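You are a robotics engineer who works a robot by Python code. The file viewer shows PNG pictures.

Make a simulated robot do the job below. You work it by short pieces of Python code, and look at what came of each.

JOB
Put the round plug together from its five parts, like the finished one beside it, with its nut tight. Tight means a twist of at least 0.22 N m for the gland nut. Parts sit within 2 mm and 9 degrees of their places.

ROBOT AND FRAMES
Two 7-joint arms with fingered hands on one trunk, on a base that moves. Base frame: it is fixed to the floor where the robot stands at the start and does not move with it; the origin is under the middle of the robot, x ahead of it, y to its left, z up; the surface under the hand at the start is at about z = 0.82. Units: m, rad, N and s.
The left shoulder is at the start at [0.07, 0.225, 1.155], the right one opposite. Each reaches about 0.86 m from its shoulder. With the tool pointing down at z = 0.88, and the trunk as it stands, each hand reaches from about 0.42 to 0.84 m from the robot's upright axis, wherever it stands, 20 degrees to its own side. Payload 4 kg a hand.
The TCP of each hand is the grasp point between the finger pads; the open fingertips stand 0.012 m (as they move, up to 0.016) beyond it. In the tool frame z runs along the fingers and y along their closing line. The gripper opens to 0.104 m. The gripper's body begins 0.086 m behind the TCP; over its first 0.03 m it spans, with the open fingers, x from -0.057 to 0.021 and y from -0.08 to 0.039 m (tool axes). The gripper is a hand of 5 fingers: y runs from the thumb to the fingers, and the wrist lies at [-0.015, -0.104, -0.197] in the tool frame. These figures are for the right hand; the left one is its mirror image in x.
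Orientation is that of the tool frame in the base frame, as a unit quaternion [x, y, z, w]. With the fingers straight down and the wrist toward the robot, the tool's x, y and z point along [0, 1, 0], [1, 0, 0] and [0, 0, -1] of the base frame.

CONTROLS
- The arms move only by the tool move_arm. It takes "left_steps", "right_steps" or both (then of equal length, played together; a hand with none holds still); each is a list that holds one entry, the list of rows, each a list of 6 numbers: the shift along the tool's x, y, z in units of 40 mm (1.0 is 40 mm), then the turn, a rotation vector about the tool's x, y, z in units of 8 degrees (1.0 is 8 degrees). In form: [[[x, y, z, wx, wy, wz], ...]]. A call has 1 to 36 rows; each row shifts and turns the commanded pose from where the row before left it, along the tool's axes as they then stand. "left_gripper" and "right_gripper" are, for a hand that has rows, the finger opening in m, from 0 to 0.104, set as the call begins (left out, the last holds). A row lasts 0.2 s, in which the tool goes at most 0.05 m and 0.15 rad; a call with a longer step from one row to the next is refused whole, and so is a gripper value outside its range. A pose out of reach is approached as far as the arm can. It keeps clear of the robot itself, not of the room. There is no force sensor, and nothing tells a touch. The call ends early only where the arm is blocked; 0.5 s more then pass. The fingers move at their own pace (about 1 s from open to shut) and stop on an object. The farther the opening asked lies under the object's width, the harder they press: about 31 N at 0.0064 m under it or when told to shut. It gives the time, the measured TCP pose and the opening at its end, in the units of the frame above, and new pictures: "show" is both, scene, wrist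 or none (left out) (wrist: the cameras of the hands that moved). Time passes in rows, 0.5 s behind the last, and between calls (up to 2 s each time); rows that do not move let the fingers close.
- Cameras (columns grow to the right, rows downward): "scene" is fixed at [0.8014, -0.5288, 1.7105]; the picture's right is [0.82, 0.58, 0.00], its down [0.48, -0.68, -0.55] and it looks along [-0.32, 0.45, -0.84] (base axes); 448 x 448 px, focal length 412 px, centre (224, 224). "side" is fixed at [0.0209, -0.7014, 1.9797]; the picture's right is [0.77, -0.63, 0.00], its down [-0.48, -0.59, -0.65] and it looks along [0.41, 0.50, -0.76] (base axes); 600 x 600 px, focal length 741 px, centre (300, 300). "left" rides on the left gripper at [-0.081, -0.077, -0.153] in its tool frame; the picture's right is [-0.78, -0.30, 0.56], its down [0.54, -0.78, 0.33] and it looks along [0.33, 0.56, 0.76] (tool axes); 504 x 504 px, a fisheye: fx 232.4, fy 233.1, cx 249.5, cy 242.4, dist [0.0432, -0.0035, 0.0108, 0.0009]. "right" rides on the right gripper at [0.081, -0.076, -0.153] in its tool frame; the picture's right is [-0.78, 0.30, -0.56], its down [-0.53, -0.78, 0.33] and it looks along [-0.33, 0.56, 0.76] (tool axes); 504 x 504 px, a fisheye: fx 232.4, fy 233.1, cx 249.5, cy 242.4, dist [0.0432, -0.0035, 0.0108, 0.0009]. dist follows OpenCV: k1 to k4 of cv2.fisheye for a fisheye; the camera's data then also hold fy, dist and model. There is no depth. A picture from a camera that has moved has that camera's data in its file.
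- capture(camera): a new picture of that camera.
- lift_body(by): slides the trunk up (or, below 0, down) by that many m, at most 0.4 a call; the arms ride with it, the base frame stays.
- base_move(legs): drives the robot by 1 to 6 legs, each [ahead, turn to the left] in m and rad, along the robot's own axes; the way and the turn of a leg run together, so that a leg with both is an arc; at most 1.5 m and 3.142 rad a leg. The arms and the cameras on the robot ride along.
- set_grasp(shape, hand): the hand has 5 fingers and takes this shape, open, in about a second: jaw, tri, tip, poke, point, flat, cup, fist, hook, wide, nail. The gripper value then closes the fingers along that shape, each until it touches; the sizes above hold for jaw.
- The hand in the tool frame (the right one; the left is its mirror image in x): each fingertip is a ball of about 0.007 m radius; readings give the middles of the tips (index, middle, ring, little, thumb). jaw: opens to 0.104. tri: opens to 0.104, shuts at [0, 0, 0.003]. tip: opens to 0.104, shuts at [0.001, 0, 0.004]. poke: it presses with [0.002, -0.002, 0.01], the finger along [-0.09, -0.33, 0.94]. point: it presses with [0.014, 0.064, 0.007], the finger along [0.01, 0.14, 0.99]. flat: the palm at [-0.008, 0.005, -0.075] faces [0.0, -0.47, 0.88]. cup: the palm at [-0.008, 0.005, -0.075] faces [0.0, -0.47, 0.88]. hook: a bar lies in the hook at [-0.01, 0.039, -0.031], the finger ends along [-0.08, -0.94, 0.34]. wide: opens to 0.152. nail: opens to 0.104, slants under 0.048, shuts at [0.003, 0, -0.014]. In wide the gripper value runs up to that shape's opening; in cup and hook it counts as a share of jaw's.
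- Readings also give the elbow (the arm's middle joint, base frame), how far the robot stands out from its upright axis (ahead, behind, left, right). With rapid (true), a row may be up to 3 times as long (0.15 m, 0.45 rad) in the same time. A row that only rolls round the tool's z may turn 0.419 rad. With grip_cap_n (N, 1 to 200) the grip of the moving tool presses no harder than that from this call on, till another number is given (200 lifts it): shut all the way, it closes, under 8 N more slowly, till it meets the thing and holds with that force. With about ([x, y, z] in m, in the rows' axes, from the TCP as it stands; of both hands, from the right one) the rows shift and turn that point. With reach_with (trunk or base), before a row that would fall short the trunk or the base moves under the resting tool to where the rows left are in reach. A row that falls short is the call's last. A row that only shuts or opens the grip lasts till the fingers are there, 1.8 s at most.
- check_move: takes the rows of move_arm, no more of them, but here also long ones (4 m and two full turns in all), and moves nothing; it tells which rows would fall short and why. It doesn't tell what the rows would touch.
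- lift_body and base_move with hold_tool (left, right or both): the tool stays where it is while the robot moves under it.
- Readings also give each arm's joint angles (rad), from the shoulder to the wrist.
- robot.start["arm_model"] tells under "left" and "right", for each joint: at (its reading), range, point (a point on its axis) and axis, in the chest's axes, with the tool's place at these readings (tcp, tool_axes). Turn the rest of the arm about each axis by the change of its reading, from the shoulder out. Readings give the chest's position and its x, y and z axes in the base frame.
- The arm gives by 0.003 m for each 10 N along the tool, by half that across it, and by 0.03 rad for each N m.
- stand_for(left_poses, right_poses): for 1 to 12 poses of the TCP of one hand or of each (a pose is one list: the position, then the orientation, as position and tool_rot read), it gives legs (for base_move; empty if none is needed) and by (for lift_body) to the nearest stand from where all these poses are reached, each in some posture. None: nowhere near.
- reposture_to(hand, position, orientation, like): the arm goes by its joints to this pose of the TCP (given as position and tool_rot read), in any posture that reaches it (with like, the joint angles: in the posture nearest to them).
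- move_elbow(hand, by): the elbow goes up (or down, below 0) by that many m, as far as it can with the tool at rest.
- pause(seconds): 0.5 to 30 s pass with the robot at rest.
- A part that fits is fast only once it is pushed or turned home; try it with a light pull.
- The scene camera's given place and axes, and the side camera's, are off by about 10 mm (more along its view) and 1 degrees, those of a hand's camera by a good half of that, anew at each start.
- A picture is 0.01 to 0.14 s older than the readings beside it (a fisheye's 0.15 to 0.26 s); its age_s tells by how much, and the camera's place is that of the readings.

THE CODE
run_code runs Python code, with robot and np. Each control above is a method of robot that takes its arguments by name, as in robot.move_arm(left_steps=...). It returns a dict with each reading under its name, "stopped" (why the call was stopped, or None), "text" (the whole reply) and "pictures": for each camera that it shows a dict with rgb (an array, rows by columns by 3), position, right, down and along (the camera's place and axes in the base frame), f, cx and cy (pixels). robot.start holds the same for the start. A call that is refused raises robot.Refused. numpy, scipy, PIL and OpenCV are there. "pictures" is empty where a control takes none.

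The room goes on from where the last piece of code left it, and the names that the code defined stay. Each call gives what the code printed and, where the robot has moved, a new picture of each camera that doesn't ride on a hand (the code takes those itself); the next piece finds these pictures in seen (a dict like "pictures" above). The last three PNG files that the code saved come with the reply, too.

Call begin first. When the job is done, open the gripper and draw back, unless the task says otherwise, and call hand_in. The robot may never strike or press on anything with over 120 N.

Request:
begin()

```text
The code runs in /workdir/runs/start0.
t: 0.0
left_position: [0.5867, 0.083, 1.1658]
left_tool_rot: [0.707, 0.707, 0.0, 0.0]
left_gripper_width: 0.1036
left_shape: jaw
left_fingertips: [[-0.0058, 0.0574, 0.0029], [0.0109, 0.0587, 0.0044], [0.028, 0.0605, 0.0004], [0.0428, 0.0571, -0.0192], [0.0004, -0.0588, 0.0017]]
left_joint angles: [1.759, 0.44, -1.169, 1.58, 1.155, -1.752, 1.019]
left_elbow: [0.3702, 0.3479, 1.2179]
right_position: [0.4664, -0.3937, 1.1319]
right_tool_rot: [0.706, 0.708, -0.001, 0.0]
right_gripper_width: 0.1036
right_shape: jaw
right_fingertips: [[0.006, 0.0582, 0.0032], [-0.0111, 0.0596, 0.004], [-0.028, 0.0585, 0.0002], [-0.0428, 0.0569, -0.0185], [0.0002, -0.0588, 0.0012]]
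right_joint angles: [0.988, 1.157, -0.199, 1.974, 1.267, -1.869, 0.468]
right_elbow: [0.1958, -0.5272, 1.0968]
trunk travel left (down, up): [-0.65, 0.29]
robot x, y, heading: [0.0009, -0.0024, 0.002]
stands out: [0.662, 0.27, 0.425, 0.603]
chest position: [0.0003, -0.0007, 1.155]
chest axes: [[1.0, 0.0, -0.0002], [0.0, 1.0, 0.0001], [0.0002, -0.0001, 1.0]]
at 0 s; pictures: scene, side
```

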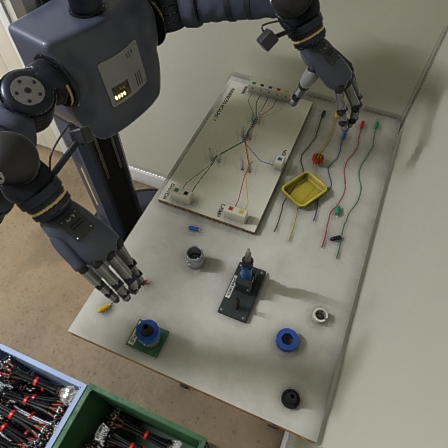

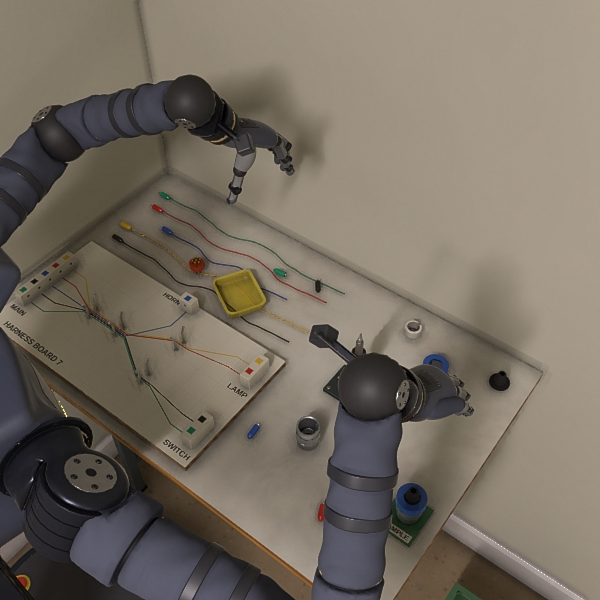

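```python
import numpy as np, cv2, time
from PIL import Image
print(robot.start.keys())
print(robot.start['arm_model'])
print(robot.start['text'])
def save(name, rgb, box=None, s=1):
    im = Image.fromarray(rgb)
    if box: im = im.crop(box)
    if s!=1: im = im.resize((int(im.width*s), int(im.height*s)), Image.LANCZOS)
    im.save(name)
P=robot.start['pictures']
for k,v in P.items(): print(k,{a:b for a,b in v.items() if a!='rgb'})
save('a.png',P['scene']['rgb'],(90,210,360,430),4)
save('b.png',P['side']['rgb'],(270,290,550,570),4)
r=robot.capture(camera='right')
print(r.keys())
print({a:b for a,b in r['pictures']['right'].items() if a!='rgb'})
save('c.png',r['pictures']['right']['rgb'],None,2)
```

```text
dict_keys(['stopped', 'text', 't', 'left_position', 'left_tool_rot', 'left_gripper_width', 'left_shape', 'left_fingertips', 'left_joint angles', 'left_elbow', 'right_position', 'right_tool_rot', 'right_gripper_width', 'right_shape', 'right_fingertips', 'right_joint angles', 'right_elbow', 'trunk travel left (down, up)', 'robot x, y, heading', 'stands out', 'chest position', 'chest axes', 'pictures', 'arm_model'])
{'left': {'at': [1.75842, 0.44017, -1.16972, 1.58022, 1.15488, -1.75283, 1.01927], 'range': [[-1.15192, 2.96706], [-0.40143, 2.56563], [-2.56563, 2.56563], [0.03491, 2.51327], [-2.86234, 2.86234], [-2.00713, 2.00713], [-3.00197, 3.00197]], 'point': [[0.0698, 0.1551, 0.0001], [0.0698, 0.2251, 0.0001], [0.1578, 0.2673, 0.0168], [0.3693, 0.3491, 0.0649], [0.4173, 0.2744, 0.1136], [0.4814, 0.098, 0.2095], [0.5145, 0.098, 0.1656]], 'axis': [[0.0, -1.0, 0.0001], [-0.1868, 0.0001, 0.9824], [-0.8888, -0.4261, -0.1689], [0.3354, -0.3533, -0.8733], [-0.304, 0.8368, -0.4553], [-0.6801, -0.5253, -0.5114], [-0.601, 0.0001, 0.7993]], 'slides': [False, False, False, False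, False, False, False], 'tcp': [0.5857, 0.083, 0.0122], 'tool_axes': [[-0.0011, 1.0, -0.001], [1.0, 0.0011, -0.001], [-0.001, -0.001, -1.0]]}, 'right': {'at': [0.98768, 1.15698, -0.19949, 1.97309, 1.26693, -1.86872, 0.4681], 'range': [[-1.15192, 2.96706], [-0.40143, 2.56563], [-2.56563, 2.56563], [0.03491, 2.51327], [-2.86234, 2.86234], [-2.00713, 2.00713], [-3.00197, 3.00197]], 'point': [[0.0698, -0.1549, 0.0001], [0.0698, -0.2249, 0.0001], [0.103, -0.3155, -0.0218], [0.1944, -0.5254, -0.0585], [0.256, -0.4988, 0.0172], [0.3623, -0.4078, 0.1748], [0.3954, -0.4077, 0.1309]], 'axis': [[0.0, -1.0, 0.0001], [-0.5505, -0.0001, -0.8348], [0.3357, -0.9156, -0.2212], [-0.6401, -0.3941, 0.6595], [0.5044, 0.4319, 0.7477], [0.3614, -0.892, 0.2714], [0.6016, 0.0007, -0.7988]], 'slides': [False, False, False, False, False, False, False], 'tcp': [0.4667, -0.3926, -0.0225], 'tool_axes': [[-0.0012, 1.0, 0.0], [1.0, 0.0012, -0.0003], [-0.0003, 0.0, -1.0]]}}
t: 0.0
left_position: [0.5867, 0.083, 1.1658]
left_tool_rot: [0.707, 0.707, 0.0, 0.0]
left_gripper_width: 0.1036
left_shape: jaw
left_fingertips: [[-0.0058, 0.0574, 0.0029], [0.0109, 0.0587, 0.0044], [0.028, 0.0605, 0.0004], [0.0428, 0.0571, -0.0192], [0.0004, -0.0588, 0.0017]]
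left_joint angles: [1.759, 0.44, -1.169, 1.58, 1.155, -1.752, 1.019]
left_elbow: [0.3702, 0.3479, 1.2179]
right_position: [0.4664, -0.3937, 1.1319]
right_tool_rot: [0.706, 0.708, -0.001, 0.0]
right_gripper_width: 0.1036
right_shape: jaw
right_fingertips: [[0.006, 0.0582, 0.0032], [-0.0111, 0.0596, 0.004], [-0.028, 0.0585, 0.0002], [-0.0428, 0.0569, -0.0185], [0.0002, -0.0588, 0.0012]]
right_joint angles: [0.988, 1.157, -0.199, 1.974, 1.267, -1.869, 0.468]
right_elbow: [0.1958, -0.5272, 1.0968]
trunk travel left (down, up): [-0.65, 0.29]
robot x, y, heading: [0.0009, -0.0024, 0.002]
stands out: [0.662, 0.27, 0.425, 0.603]
chest position: [0.0003, -0.0007, 1.155]
chest axes: [[1.0, 0.0, -0.0002], [0.0, 1.0, 0.0001], [0.0002, -0.0001, 1.0]]
scene {'position': array([ 0.8014, -0.5288,  1.7105]), 'right': array([0.8171, 0.5765, 0.    ]), 'down': array([ 0.4824, -0.6838, -0.5475]), 'along': array([-0.3156,  0.4473, -0.8368]), 'f': 412.5, 'cx': 224.0, 'cy': 224.0, 'age_s': 0.036}
right {'position': array([ 0.3901, -0.3133,  1.2848]), 'right': array([ 0.2977, -0.7768,  0.5549]), 'down': array([-0.7767, -0.5351, -0.3322]), 'along': array([ 0.555 , -0.3322, -0.7627]), 'f': 232.4, 'cx': 249.5, 'cy': 242.4, 'fy': 233.1, 'dist': array([ 0.0432, -0.0035,  0.0108,  0.0009]), 'model': 'fisheye', 'age_s': 0.187}
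left {'position': array([0.5102, 0.0019, 1.3202]), 'right': array([-0.297 , -0.7767, -0.5555]), 'down': array([-0.7779,  0.5343, -0.3309]), 'along': array([ 0.5537,  0.3338, -0.7629]), 'f': 232.4, 'cx': 249.5, 'cy': 242.4, 'fy': 233.1, 'dist': array([ 0.0432, -0.0035,  0.0108,  0.0009]), 'model': 'fisheye', 'age_s': 0.23}
side {'position': array([ 0.0209, -0.7014,  1.9797]), 'right': array([ 0.7731, -0.6343,  0.    ]), 'down': array([-0.4808, -0.5861, -0.6522]), 'along': array([ 0.4136,  0.5042, -0.7581]), 'f': 740.6, 'cx': 300.0, 'cy': 300.0, 'age_s': 0.028}
dict_keys(['stopped', 'text', 'taken', 'pictures'])
{'position': array([ 0.3901, -0.3133,  1.2848]), 'right': array([ 0.2977, -0.7768,  0.5549]), 'down': array([-0.7767, -0.5351, -0.3322]), 'along': array([ 0.555 , -0.3322, -0.7627]), 'f': 232.4, 'cx': 249.5, 'cy': 242.4, 'fy': 233.1, 'dist': array([ 0.0432, -0.0035,  0.0108,  0.0009]), 'model': 'fisheye', 'age_s': 0.187}
at 0 s; pictures: a.png, b.png, c.png
```

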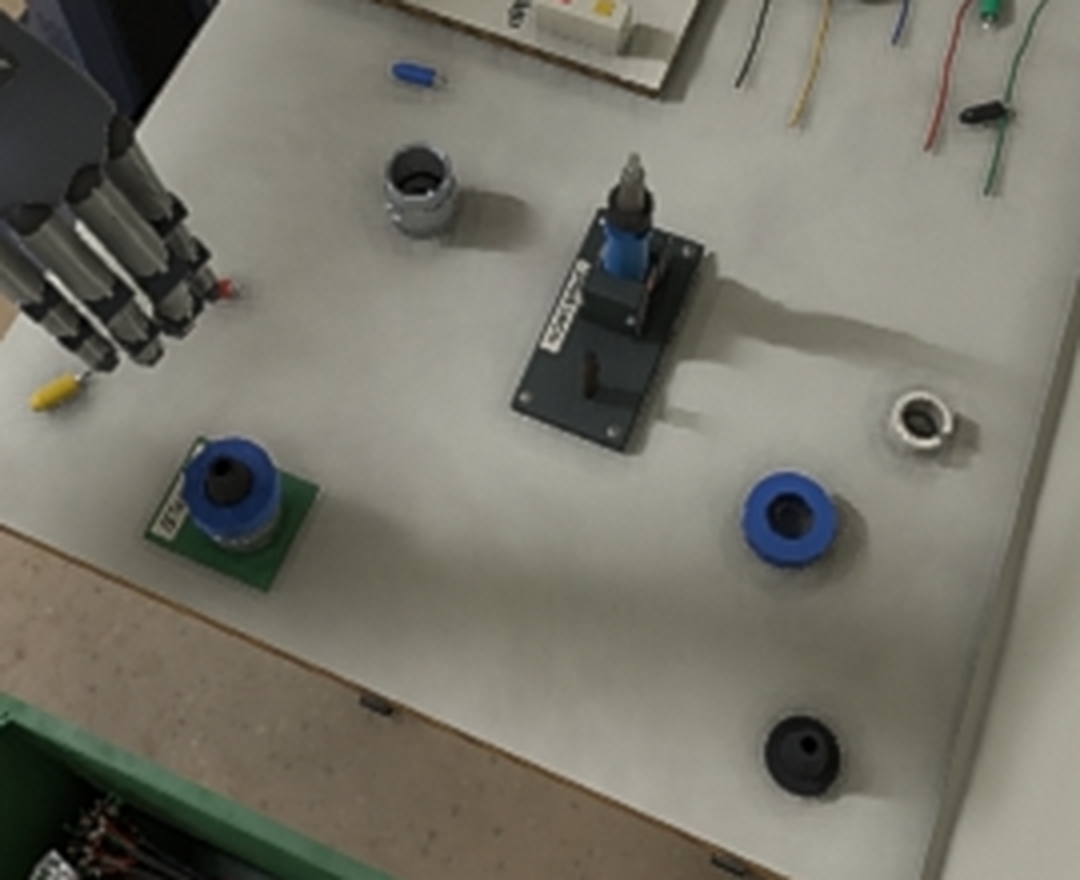

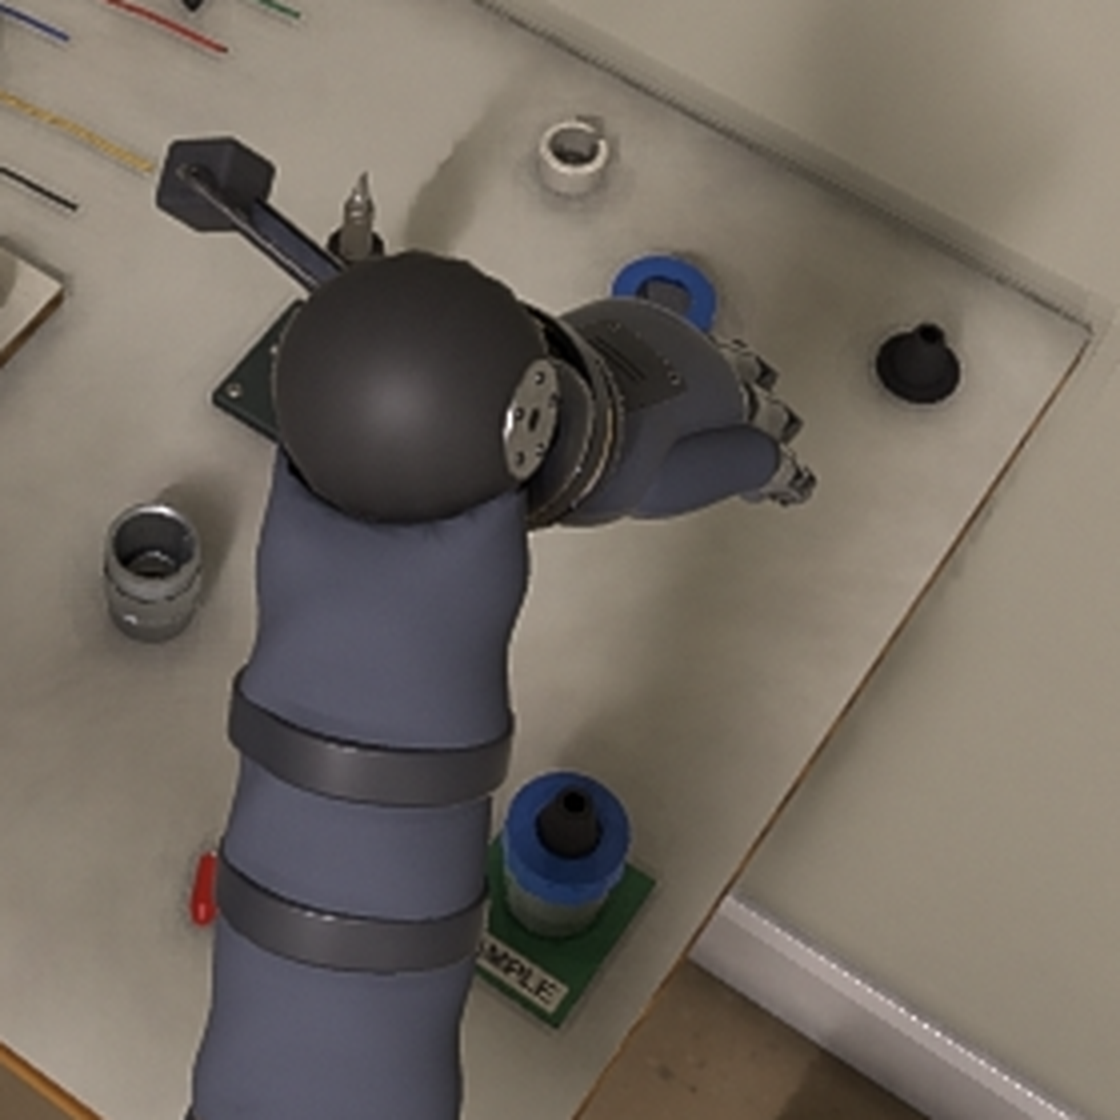

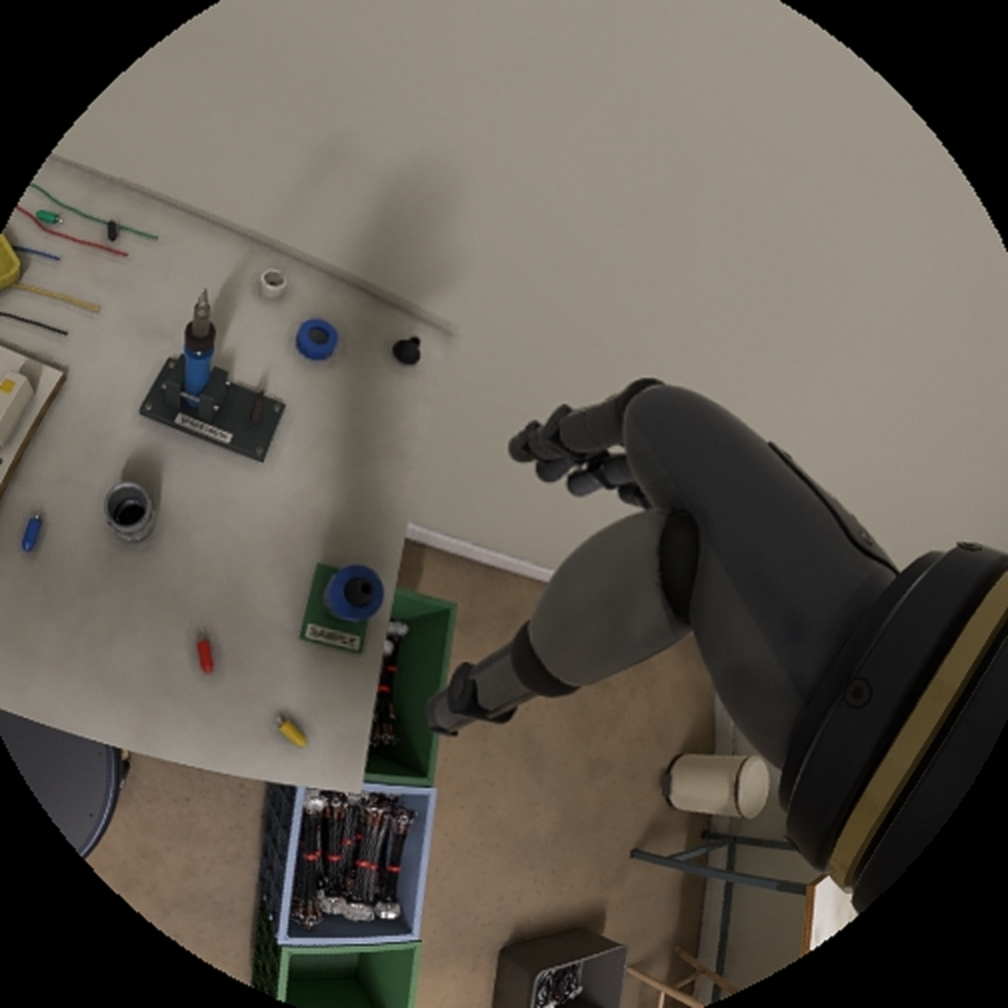

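```python
from scipy.spatial.transform import Rotation as Rot
np.set_printoptions(precision=4, suppress=True, linewidth=160)
def camR(c): return np.stack([c['right'],c['down'],c['along']],1)
def ray(c,u,v):
    if c.get('model')=='fisheye':
        x=(u-c['cx'])/c['f']; y=(v-c['cy'])/c['fy']; td=np.hypot(x,y); t=td; k=c['dist']
        for _ in range(20):
            t=td/(1+k[0]*t**2+k[1]*t**4+k[2]*t**6+k[3]*t**8)
        d=np.array([np.sin(t)*x/max(td,1e-12),np.sin(t)*y/max(td,1e-12),np.cos(t)])
    else:
        d=np.array([(u-c['cx'])/c['f'],(v-c['cy'])/c['f'],1.]); d/=np.linalg.norm(d)
    return np.array(c['position']),camR(c)@d
def proj(c,p):
    p=np.asarray(p,float); q=(p-np.array(c['position']))@camR(c)
    x,y,z=q[...,0],q[...,1],q[...,2]
    if c.get('model')=='fisheye':
        r=np.hypot(x,y); t=np.arctan2(r,z); k=c['dist']
        td=t*(1+k[0]*t**2+k[1]*t**4+k[2]*t**6+k[3]*t**8)
        return np.stack([c['cx']+c['f']*td*x/np.maximum(r,1e-12),c['cy']+c['fy']*td*y/np.maximum(r,1e-12)],-1)
    return np.stack([c['cx']+c['f']*x/z,c['cy']+c['f']*y/z],-1)
def onz(c,u,v,z):
    o,d=ray(c,u,v); return o+d*(z-o[2])/d[2]
def tri(obs):
    A=np.zeros((3,3));b=np.zeros(3)
    for c,u,v in obs:
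        o,d=ray(c,u,v); M=np.eye(3)-np.outer(d,d); A+=M; b+=M@o
    p=np.linalg.solve(A,b)
    return p,[np.round(proj(c,p)-[u,v],1).tolist() for c,u,v in obs]
S=P['scene'];D=P['side'];R0=r['pictures']['right']
names={'shell':((90+420/4,210+175/4),(270+153/4,290+545/4),(128/2,505/2)),
'ring':((90+921/4,210+420/4),(270+574/4,290+148/4),(272/2,280/2)),
'boot_tip':((90+808/4,210+745/4),(270+931/4,290+333/4),(414/2,341/2)),
'sample_tip':((90+222/4,210+468/4),(270+574/4,290+802/4),(365/2,593/2)),
'irontip':((90+635/4,210+155/4),(270+364/4,290+175/4),(206/2,289/2)),
'nut':((90+790/4,210+517/4),(270+665/4,290+297/4),(317/2,336/2)),
'corner':((90+268/4,210+590/4),None,(362/2,652/2)),
}
for n,(a,b,c) in names.items():
    obs=[(cc,*p) for cc,p in zip((S,D,R0),(a,b,c)) if p]
    print(n,tri(obs))
print('orange',tri([(S,317,159),(D,197,264)]))
save('a.png',P['scene']['rgb'],(260,100,400,260),6)
save('b.png',P['side']['rgb'],(130,190,360,350),5)
save('c.png',P['left']['rgb'],None,2)
```

```text
shell (array([ 0.4657, -0.1778,  0.8409]), [[-0.9, 1.1], [-1.6, -0.9], [0.4, -1.0]])
ring (array([ 0.7841, -0.1282,  0.8234]), [[0.2, -0.5], [-0.3, -1.4], [0.6, 1.5]])
boot_tip (array([ 0.8185, -0.3222,  0.8462]), [[-0.3, 1.0], [-0.9, -1.6], [0.1, 0.8]])
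sample_tip (array([ 0.5023, -0.3967,  0.889 ]), [[-4.0, 2.5], [-1.2, -1.3], [-2.2, -3.3]])
irontip (array([ 0.6018, -0.1591,  0.9814]), [[-0.1, -0.1], [0.3, -2.3], [0.0, 2.5]])
nut (array([ 0.7523, -0.2205,  0.8234]), [[-0.1, 0.4], [-0.6, -1.4], [0.2, 0.9]])
corner (array([ 0.4977, -0.4311,  0.7502]), [[-16.9, 3.2], [-6.5, -15.4]])
orange (array([0.5517, 0.2973, 0.8083]), [[0.3, -0.6], [0.4, 0.8]])
at 0 s; pictures: a.png, b.png, c.png
```

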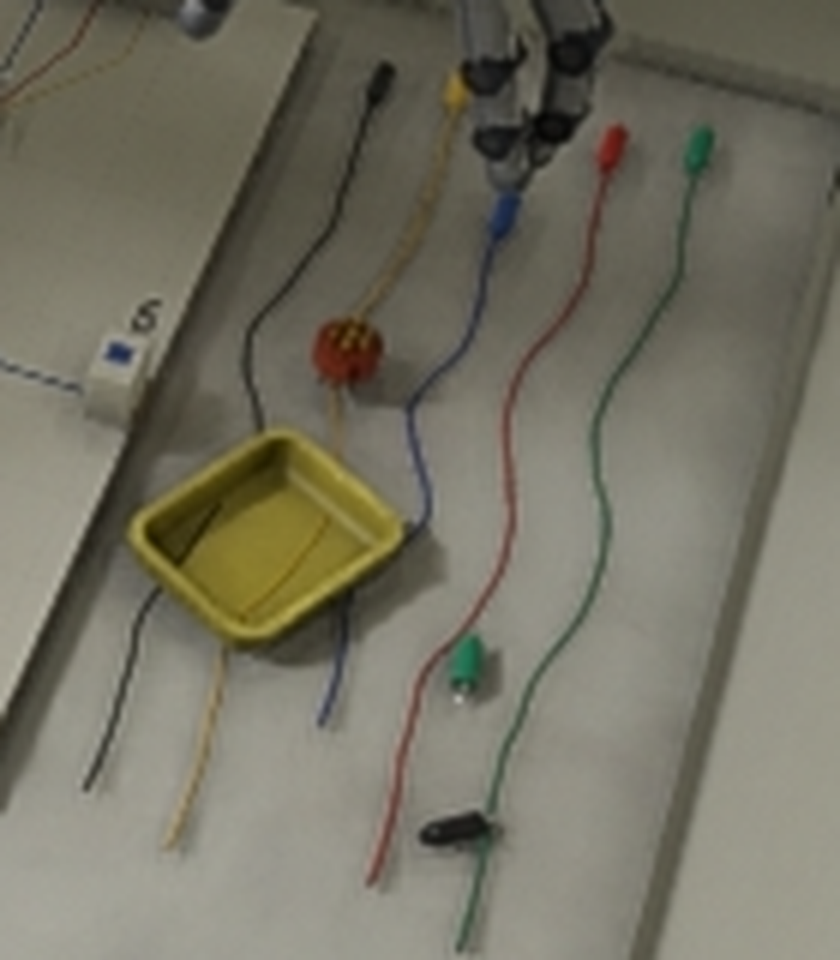

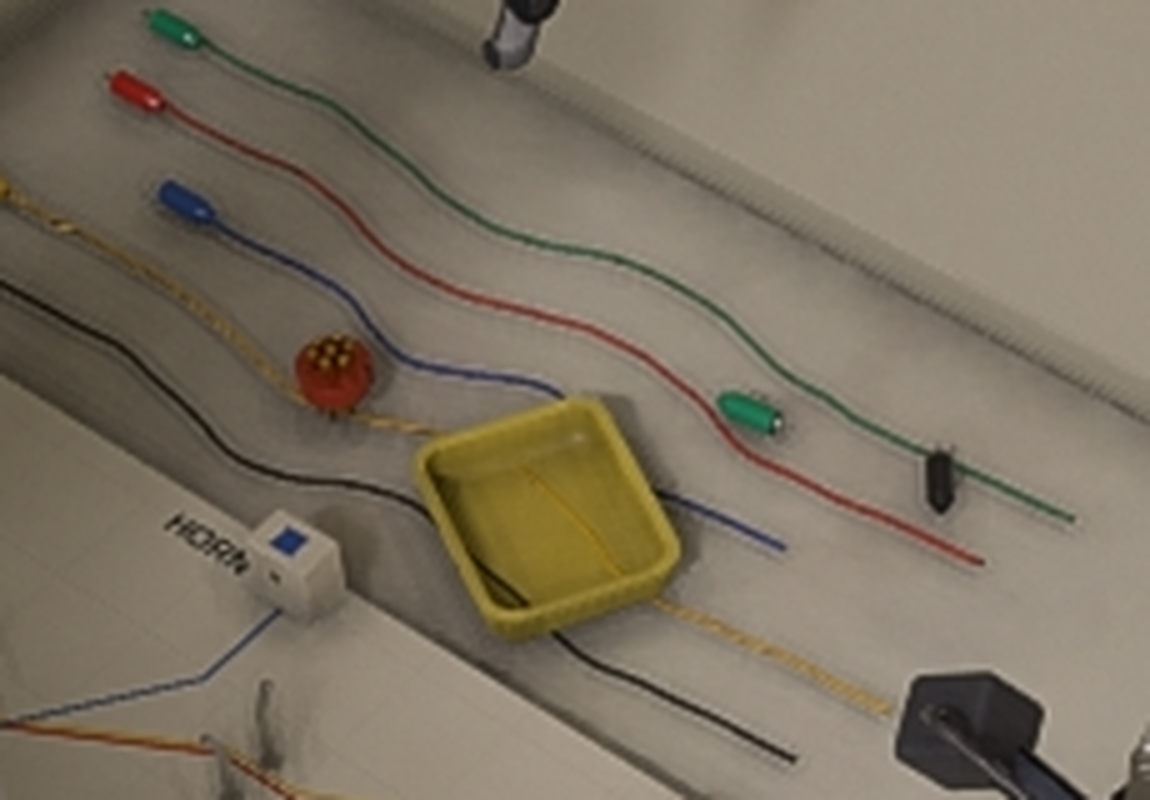

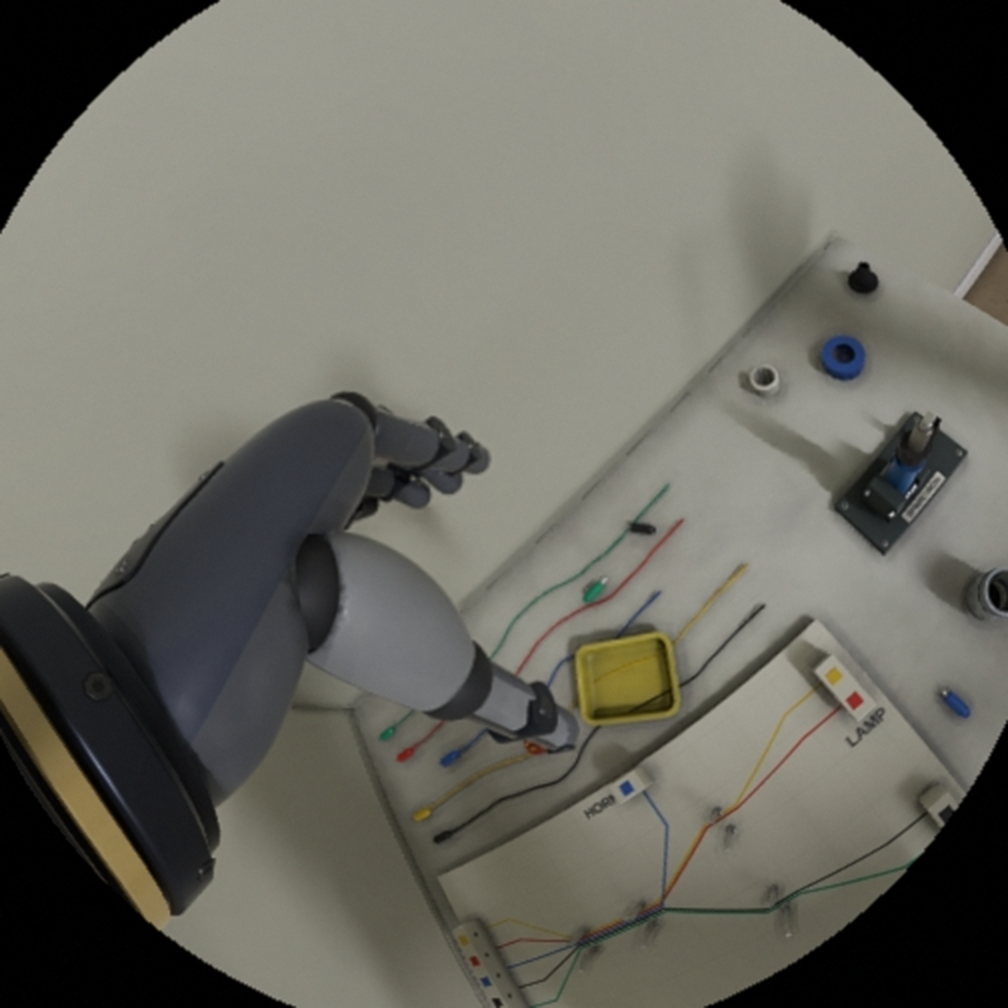

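```python
import pickle
from PIL import ImageDraw
ST={k:v for k,v in robot.start.items() if k not in('pictures',)}
LOG=[]
def upd(r):
    for k,v in r.items():
        if k!='pictures': ST[k]=v
    if r.get('stopped'): print('STOPPED:',r['stopped'])
    return r
def pose(h): return np.array(ST[h+'_position'],float), Rot.from_quat(ST[h+'_tool_rot']).as_matrix()
RD=np.array([[0,1,0],[1,0,0],[0,0,-1.]])
def Rz(a): return Rot.from_euler('z',a,degrees=True).as_matrix()
def Ry(a): return Rot.from_euler('y',a,degrees=True).as_matrix()
def Rx(a): return Rot.from_euler('x',a,degrees=True).as_matrix()
def rows_between(p0,R0,p1,R1,ds=0.03,da=0.12,n=None):
    rv=Rot.from_matrix(R0.T@R1).as_rotvec()
    if n is None: n=max(1,int(np.ceil(np.linalg.norm(p1-p0)/ds)),int(np.ceil(np.linalg.norm(rv)/da)))
    rows=[]
    for i in range(n):
        Ri=R0@Rot.from_rotvec(rv*i/n).as_matrix()
        rows.append(list(Ri.T@(p1-p0)/n/0.04)+list(np.degrees(rv)/n/8))
    return [[float(x) for x in r] for r in rows]
def state(h):
    p,R=pose(h)
    print(h,'p',p,'ypr',Rot.from_matrix(R@RD.T).as_euler('ZYX',degrees=True).round(1),'w',ST[h+'_gripper_width'],'q',ST[h+'_joint angles'],'elb',ST[h+'_elbow'],'t',ST['t'])
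def goto(h,p1,R1=None,grip=None,ds=0.03,da=0.12,quiet=False,**kw):
    p0,R0=pose(h); p1=np.array(p1,float)
    if R1 is None: R1=R0
    rows=rows_between(p0,R0,p1,R1,ds,da)
    for i in range(0,len(rows),36):
        a={h+'_steps':[rows[i:i+36]]}
        if grip is not None: a[h+'_gripper']=grip
        r=upd(robot.move_arm(**a,**kw))
        if r.get('stopped'): break
    p,R=pose(h)
    if not quiet:
        print('err mm',((p-p1)*1000).round(1),'deg',np.degrees(Rot.from_matrix(R@R1.T).as_rotvec()).round(2)); state(h)
    return r
def chk(h,p1,R1):
    p0,R0=pose(h)
    rows=rows_between(p0,R0,np.array(p1,float),R1,0.04,0.14)
    return robot.check_move(**{h+'_steps':[rows[:36]]})['text']
SHOTS=[]
def cap(cam):
    c=robot.capture(camera=cam)['pictures'][cam]; c=dict(c); c['name']=cam
    if cam in('left','right'):
        c['tp'],c['tR']=pose(cam); c['tips']=np.array(ST[cam+'_fingertips'])
    c['id']=len(SHOTS); SHOTS.append(c); return c
def look(c,pt,half=0.04,n=600,up=None):
    # virtual pinhole view centred at pt; half = half width (m) at pt
    pt=np.array(pt,float); o=np.array(c['position']); a=pt-o; L=np.linalg.norm(a); a/=L
    if up is None: up=np.array([0,0,1.]) if abs(a[2])<0.93 else np.array([1.,0,0])
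    rt=np.cross(a,up); rt/=np.linalg.norm(rt); dn=np.cross(a,rt)
    g=(np.arange(n)-(n-1)/2)/(n/2)*half
    X=pt+g[None,:,None]*rt+g[:,None,None]*dn
    uv=proj(c,X).astype(np.float32)
    im=cv2.remap(c['rgb'],uv[...,0],uv[...,1],cv2.INTER_CUBIC)
    return im,dict(position=o,right=rt,down=dn,along=a,f=L*n/2/half,cx=(n-1)/2,cy=(n-1)/2,rgb=im)
def top(c,pt,half=0.04,n=600,grid=0.01):
    # plane view at z=pt[2], x up, y left
    pt=np.array(pt,float); g=(np.arange(n)-(n-1)/2)/(n/2)*half
    X=pt+g[None,:,None]*np.array([0,-1.,0])+g[:,None,None]*np.array([-1.,0,0])
    uv=proj(c,X).astype(np.float32)
    return cv2.remap(c['rgb'],uv[...,0],uv[...,1],cv2.INTER_CUBIC)
def gam(im,g=0.7): return (255*(im/255.)**g).astype(np.uint8)
def mos(name,ims,cols=2):
    h=max(i.shape[0] for i in ims); w=max(i.shape[1] for i in ims)
    rws=(len(ims)+cols-1)//cols; M=np.zeros((rws*h,cols*w,3),np.uint8)
    for k,i in enumerate(ims): M[k//cols*h:k//cols*h+i.shape[0],k%cols*w:k%cols*w+i.shape[1]]=i
    Image.fromarray(M).save(name)
SHELL=np.array([0.466,-0.178,0.841]); SAMPLE=np.array([0.502,-0.397,0.86])
print(chk('right',[0.50,-0.29,1.0],RD))
r=goto('right',[0.50,-0.29,1.0],RD)
print(r['text'])
c=cap('right')
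save('a.png',c['rgb'],None,2)
mos('b.png',[look(c,SHELL)[0],look(c,SAMPLE,0.06)[0]])
```

```text
every row is in reach
right fingertips at the last pose, as now bent (base frame): [[0.559, -0.283, 0.998], [0.56, -0.3, 0.997], [0.56, -0.317, 1.001], [0.558, -0.332, 1.02], [0.442, -0.289, 0.999]]
err mm [ 1.1  0.3 -0.4] deg [-0.08  0.24  0.16]
right p [ 0.5011 -0.2897  0.9996] ypr [ 0.2  0.2 -0.1] w 0.1035 q [0.791, 1.002, -0.463, 2.155, 0.951, -1.663, 0.731] elb [0.2163, -0.4999, 1.0399] t 1.7
t: 1.7
left_position: [0.5871, 0.0831, 1.1655]
left_tool_rot: [0.707, 0.707, 0.0, 0.0]
left_gripper_width: 0.1036
left_shape: jaw
left_fingertips: [[-0.0058, 0.0574, 0.0029], [0.0109, 0.0587, 0.0044], [0.028, 0.0605, 0.0004], [0.0428, 0.0571, -0.0192], [0.0004, -0.0588, 0.0017]]
left_joint angles: [1.756, 0.442, -1.171, 1.583, 1.154, -1.751, 1.021]
left_elbow: [0.3702, 0.3479, 1.2179]
right_position: [0.5011, -0.2897, 0.9996]
right_tool_rot: [0.706, 0.708, -0.002, -0.001]
right_gripper_width: 0.1035
right_shape: jaw
right_fingertips: [[0.006, 0.0582, 0.0032], [-0.0111, 0.0596, 0.004], [-0.028, 0.0585, 0.0002], [-0.0428, 0.0569, -0.0185], [0.0002, -0.0588, 0.0012]]
right_joint angles: [0.791, 1.002, -0.463, 2.155, 0.951, -1.663, 0.731]
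right_elbow: [0.2163, -0.4999, 1.0399]
right joints allow a turn about the tool's z of: [2.443, -3.665]
trunk travel left (down, up): [-0.65, 0.29]
robot x, y, heading: [0.0009, -0.0024, 0.002]
stands out: [0.663, 0.27, 0.425, 0.579]
chest position: [0.0005, -0.0007, 1.1558]
chest axes: [[1.0, 0.0, -0.0003], [0.0, 1.0, -0.0001], [0.0003, 0.0001, 1.0]]
at 2 s; pictures: scene, side, a.png, b.png
```

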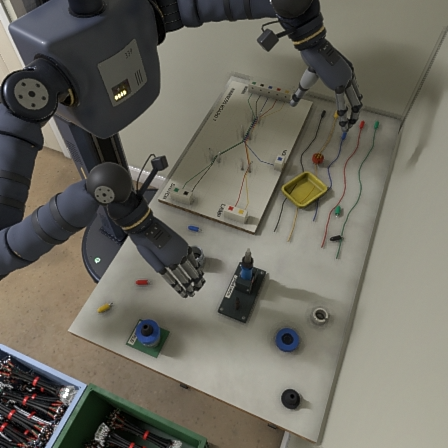

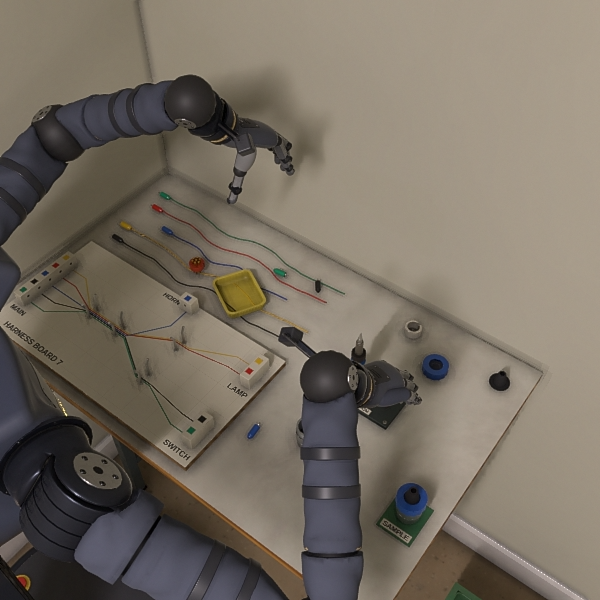

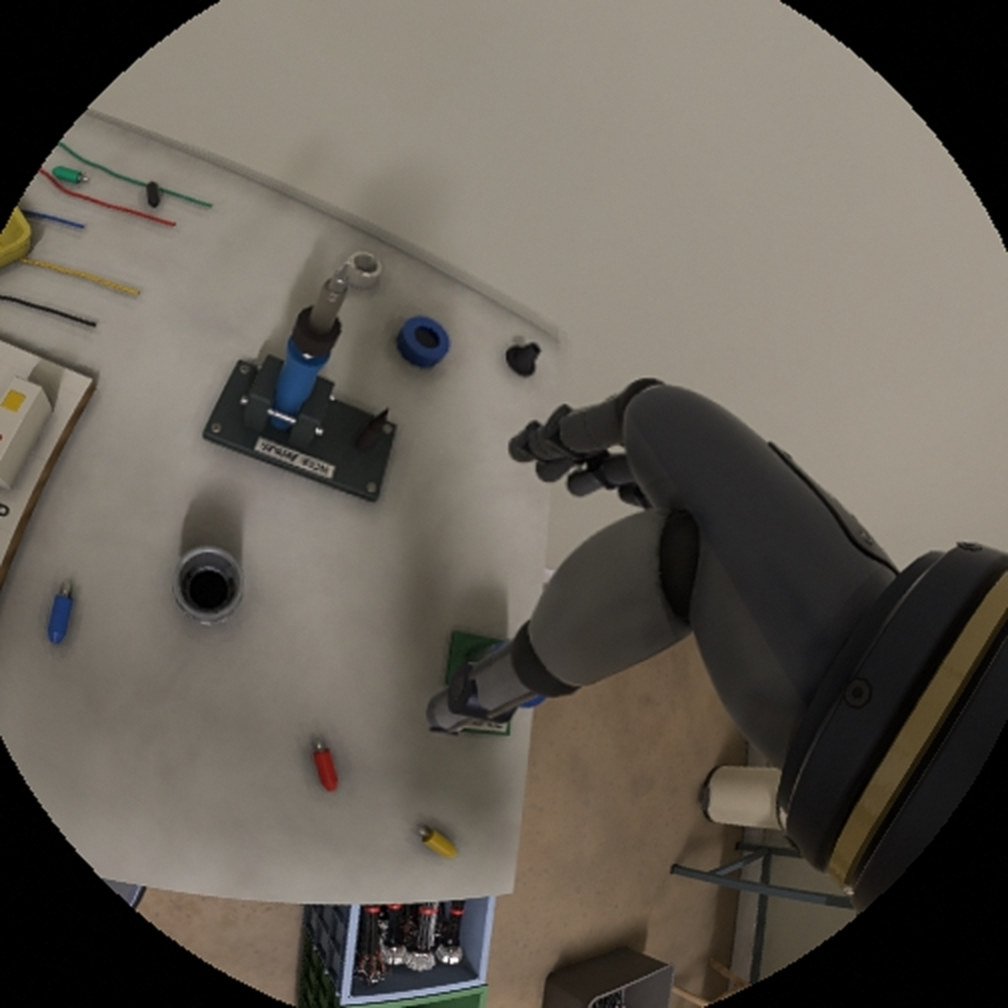

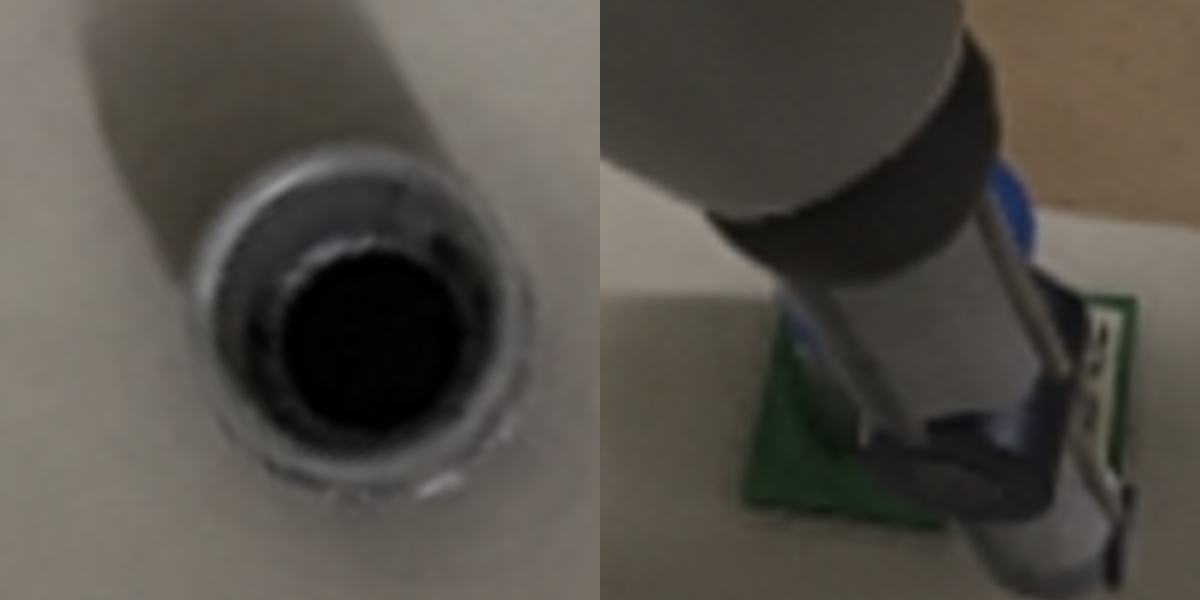

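```python
goto('right',[0.50,-0.28,0.92],RD); c1=cap('right')
goto('right',[0.44,-0.26,0.88],RD); c2=cap('right')
save('a.png',c2['rgb'],None,2)
mos('b.png',[gam(look(c1,SHELL)[0]),gam(look(c2,SHELL)[0]),gam(look(c1,SAMPLE,0.06)[0]),gam(look(c2,SAMPLE,0.06)[0])])
```

```text
err mm [0.5 1.  1.5] deg [ 0.24 -0.24 -0.49]
right p [ 0.5005 -0.279   0.9215] ypr [-0.5 -0.2  0.2] w 0.1035 q [0.583, 1.007, -0.515, 2.173, 0.78, -1.482, 0.782] elb [0.1868, -0.5003, 1.0121] t 2.9
err mm [-1.7 -0.3 -0.7] deg [0.   0.   0.16]
right p [ 0.4383 -0.2603  0.8793] ypr [0.2 0.  0. ] w 0.1035 q [0.367, 1.086, -0.525, 2.363, 0.649, -1.422, 0.93] elb [0.1451, -0.5107, 1.0089] t 4.0
at 4 s; pictures: scene, side, a.png, b.png
```

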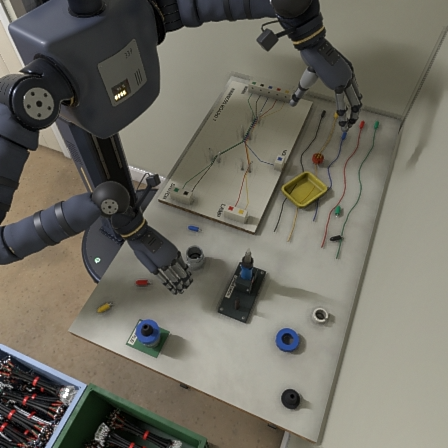

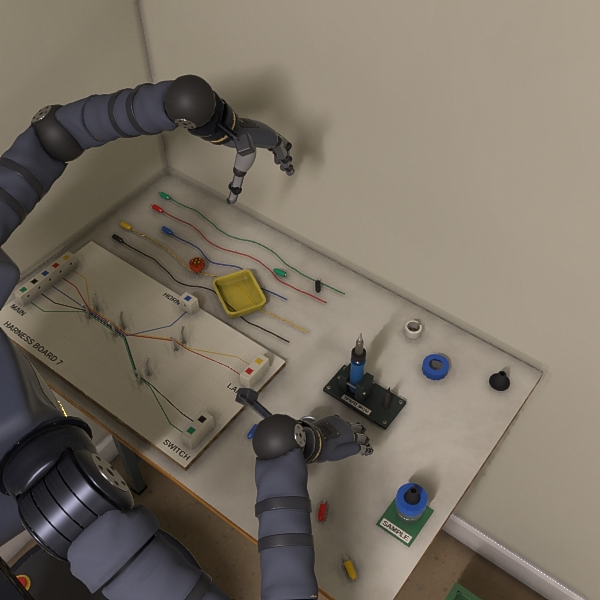

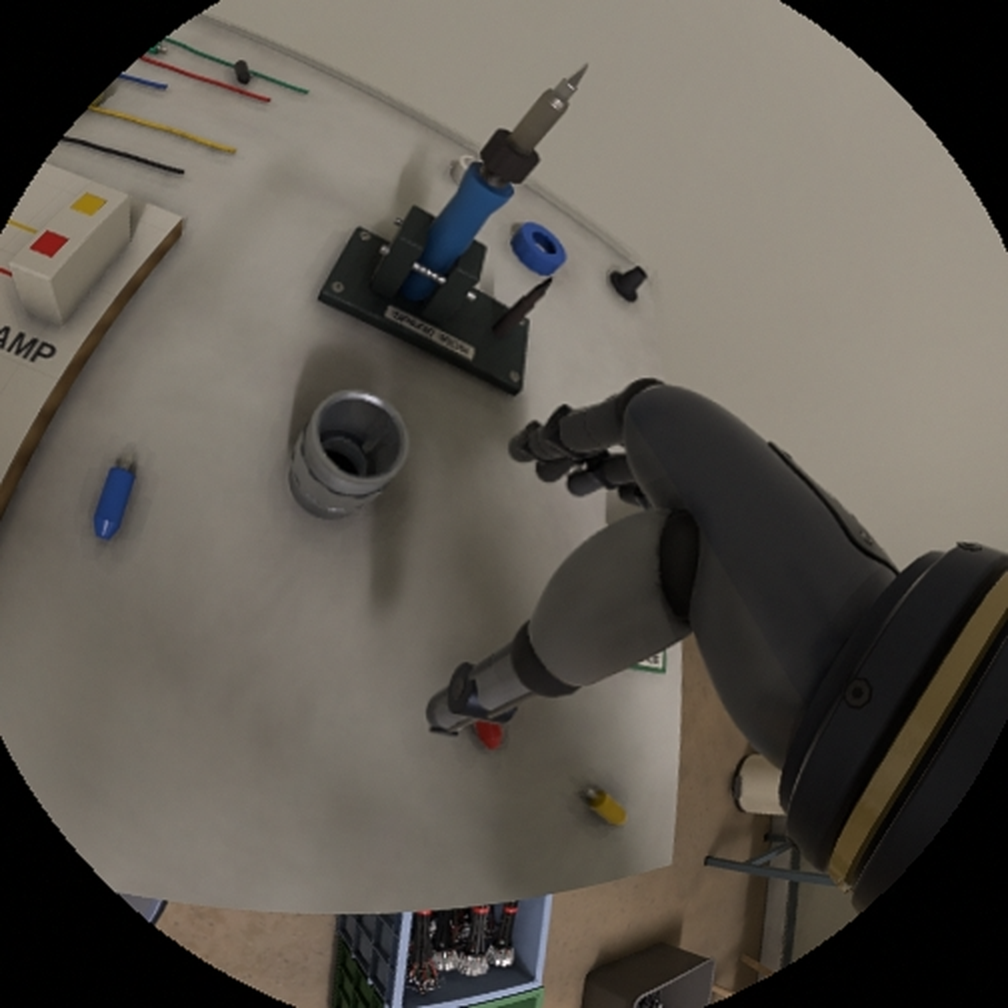

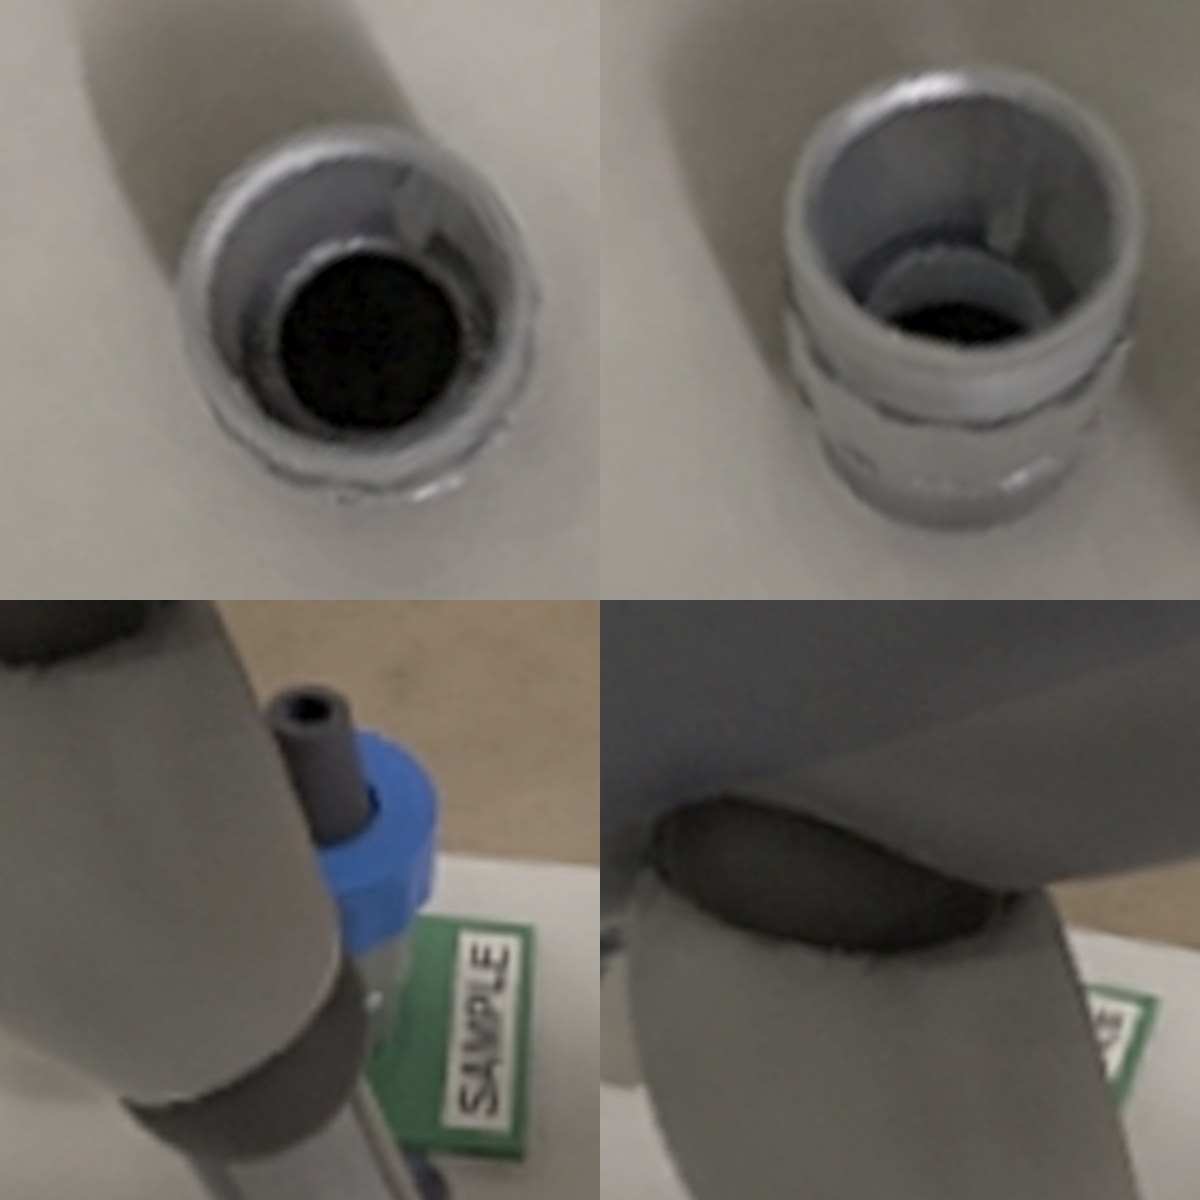

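```python
goto('right',[0.45,-0.30,1.0],RD,quiet=True)
goto('right',[0.47,-0.50,0.96],RD); c3=cap('right')
goto('right',[0.42,-0.50,0.88],RD@Rx(0)); c4=cap('right')
goto('right',[0.42,-0.50,1.02],RD,quiet=True)
goto('right',[0.55,-0.42,1.02],Rz(30)@RD); c5=cap('right')
save('a.png',c4['rgb'],None,2)
mos('b.png',[gam(look(c3,SAMPLE,0.06)[0]),gam(look(c4,SAMPLE,0.06)[0])])
save('c.png',c5['rgb'],None,2)
```

```text
err mm [ 1.6 -0.6  0.1] deg [0.08 0.08 0.16]
right p [ 0.4716 -0.5006  0.9601] ypr [0.2 0.1 0.1] w 0.1035 q [0.33, 1.803, -0.504, 1.859, 1.583, -0.721, 0.257] elb [0.0649, -0.5494, 1.2228] t 7.3
err mm [-1.6 -0.6  0.6] deg [ 0.08  0.08 -0.4 ]
right p [ 0.4184 -0.5006  0.8806] ypr [-0.4  0.1  0.1] w 0.1035 q [0.319, 1.902, -0.845, 1.979, 1.375, -0.372, 0.449] elb [0.0532, -0.5422, 1.2445] t 8.6
err mm [ 2.   1.1 -0.5] deg [0.31 0.08 0.16]
right p [ 0.552  -0.4189  1.0195] ypr [30.2 -0.1  0.3] w 0.1035 q [-0.59, 1.99, 0.447, 1.578, 2.21, -0.796, -0.478] elb [0.1646, -0.5226, 1.266] t 11.8
at 12 s; pictures: scene, side, a.png, b.png, c.png
```

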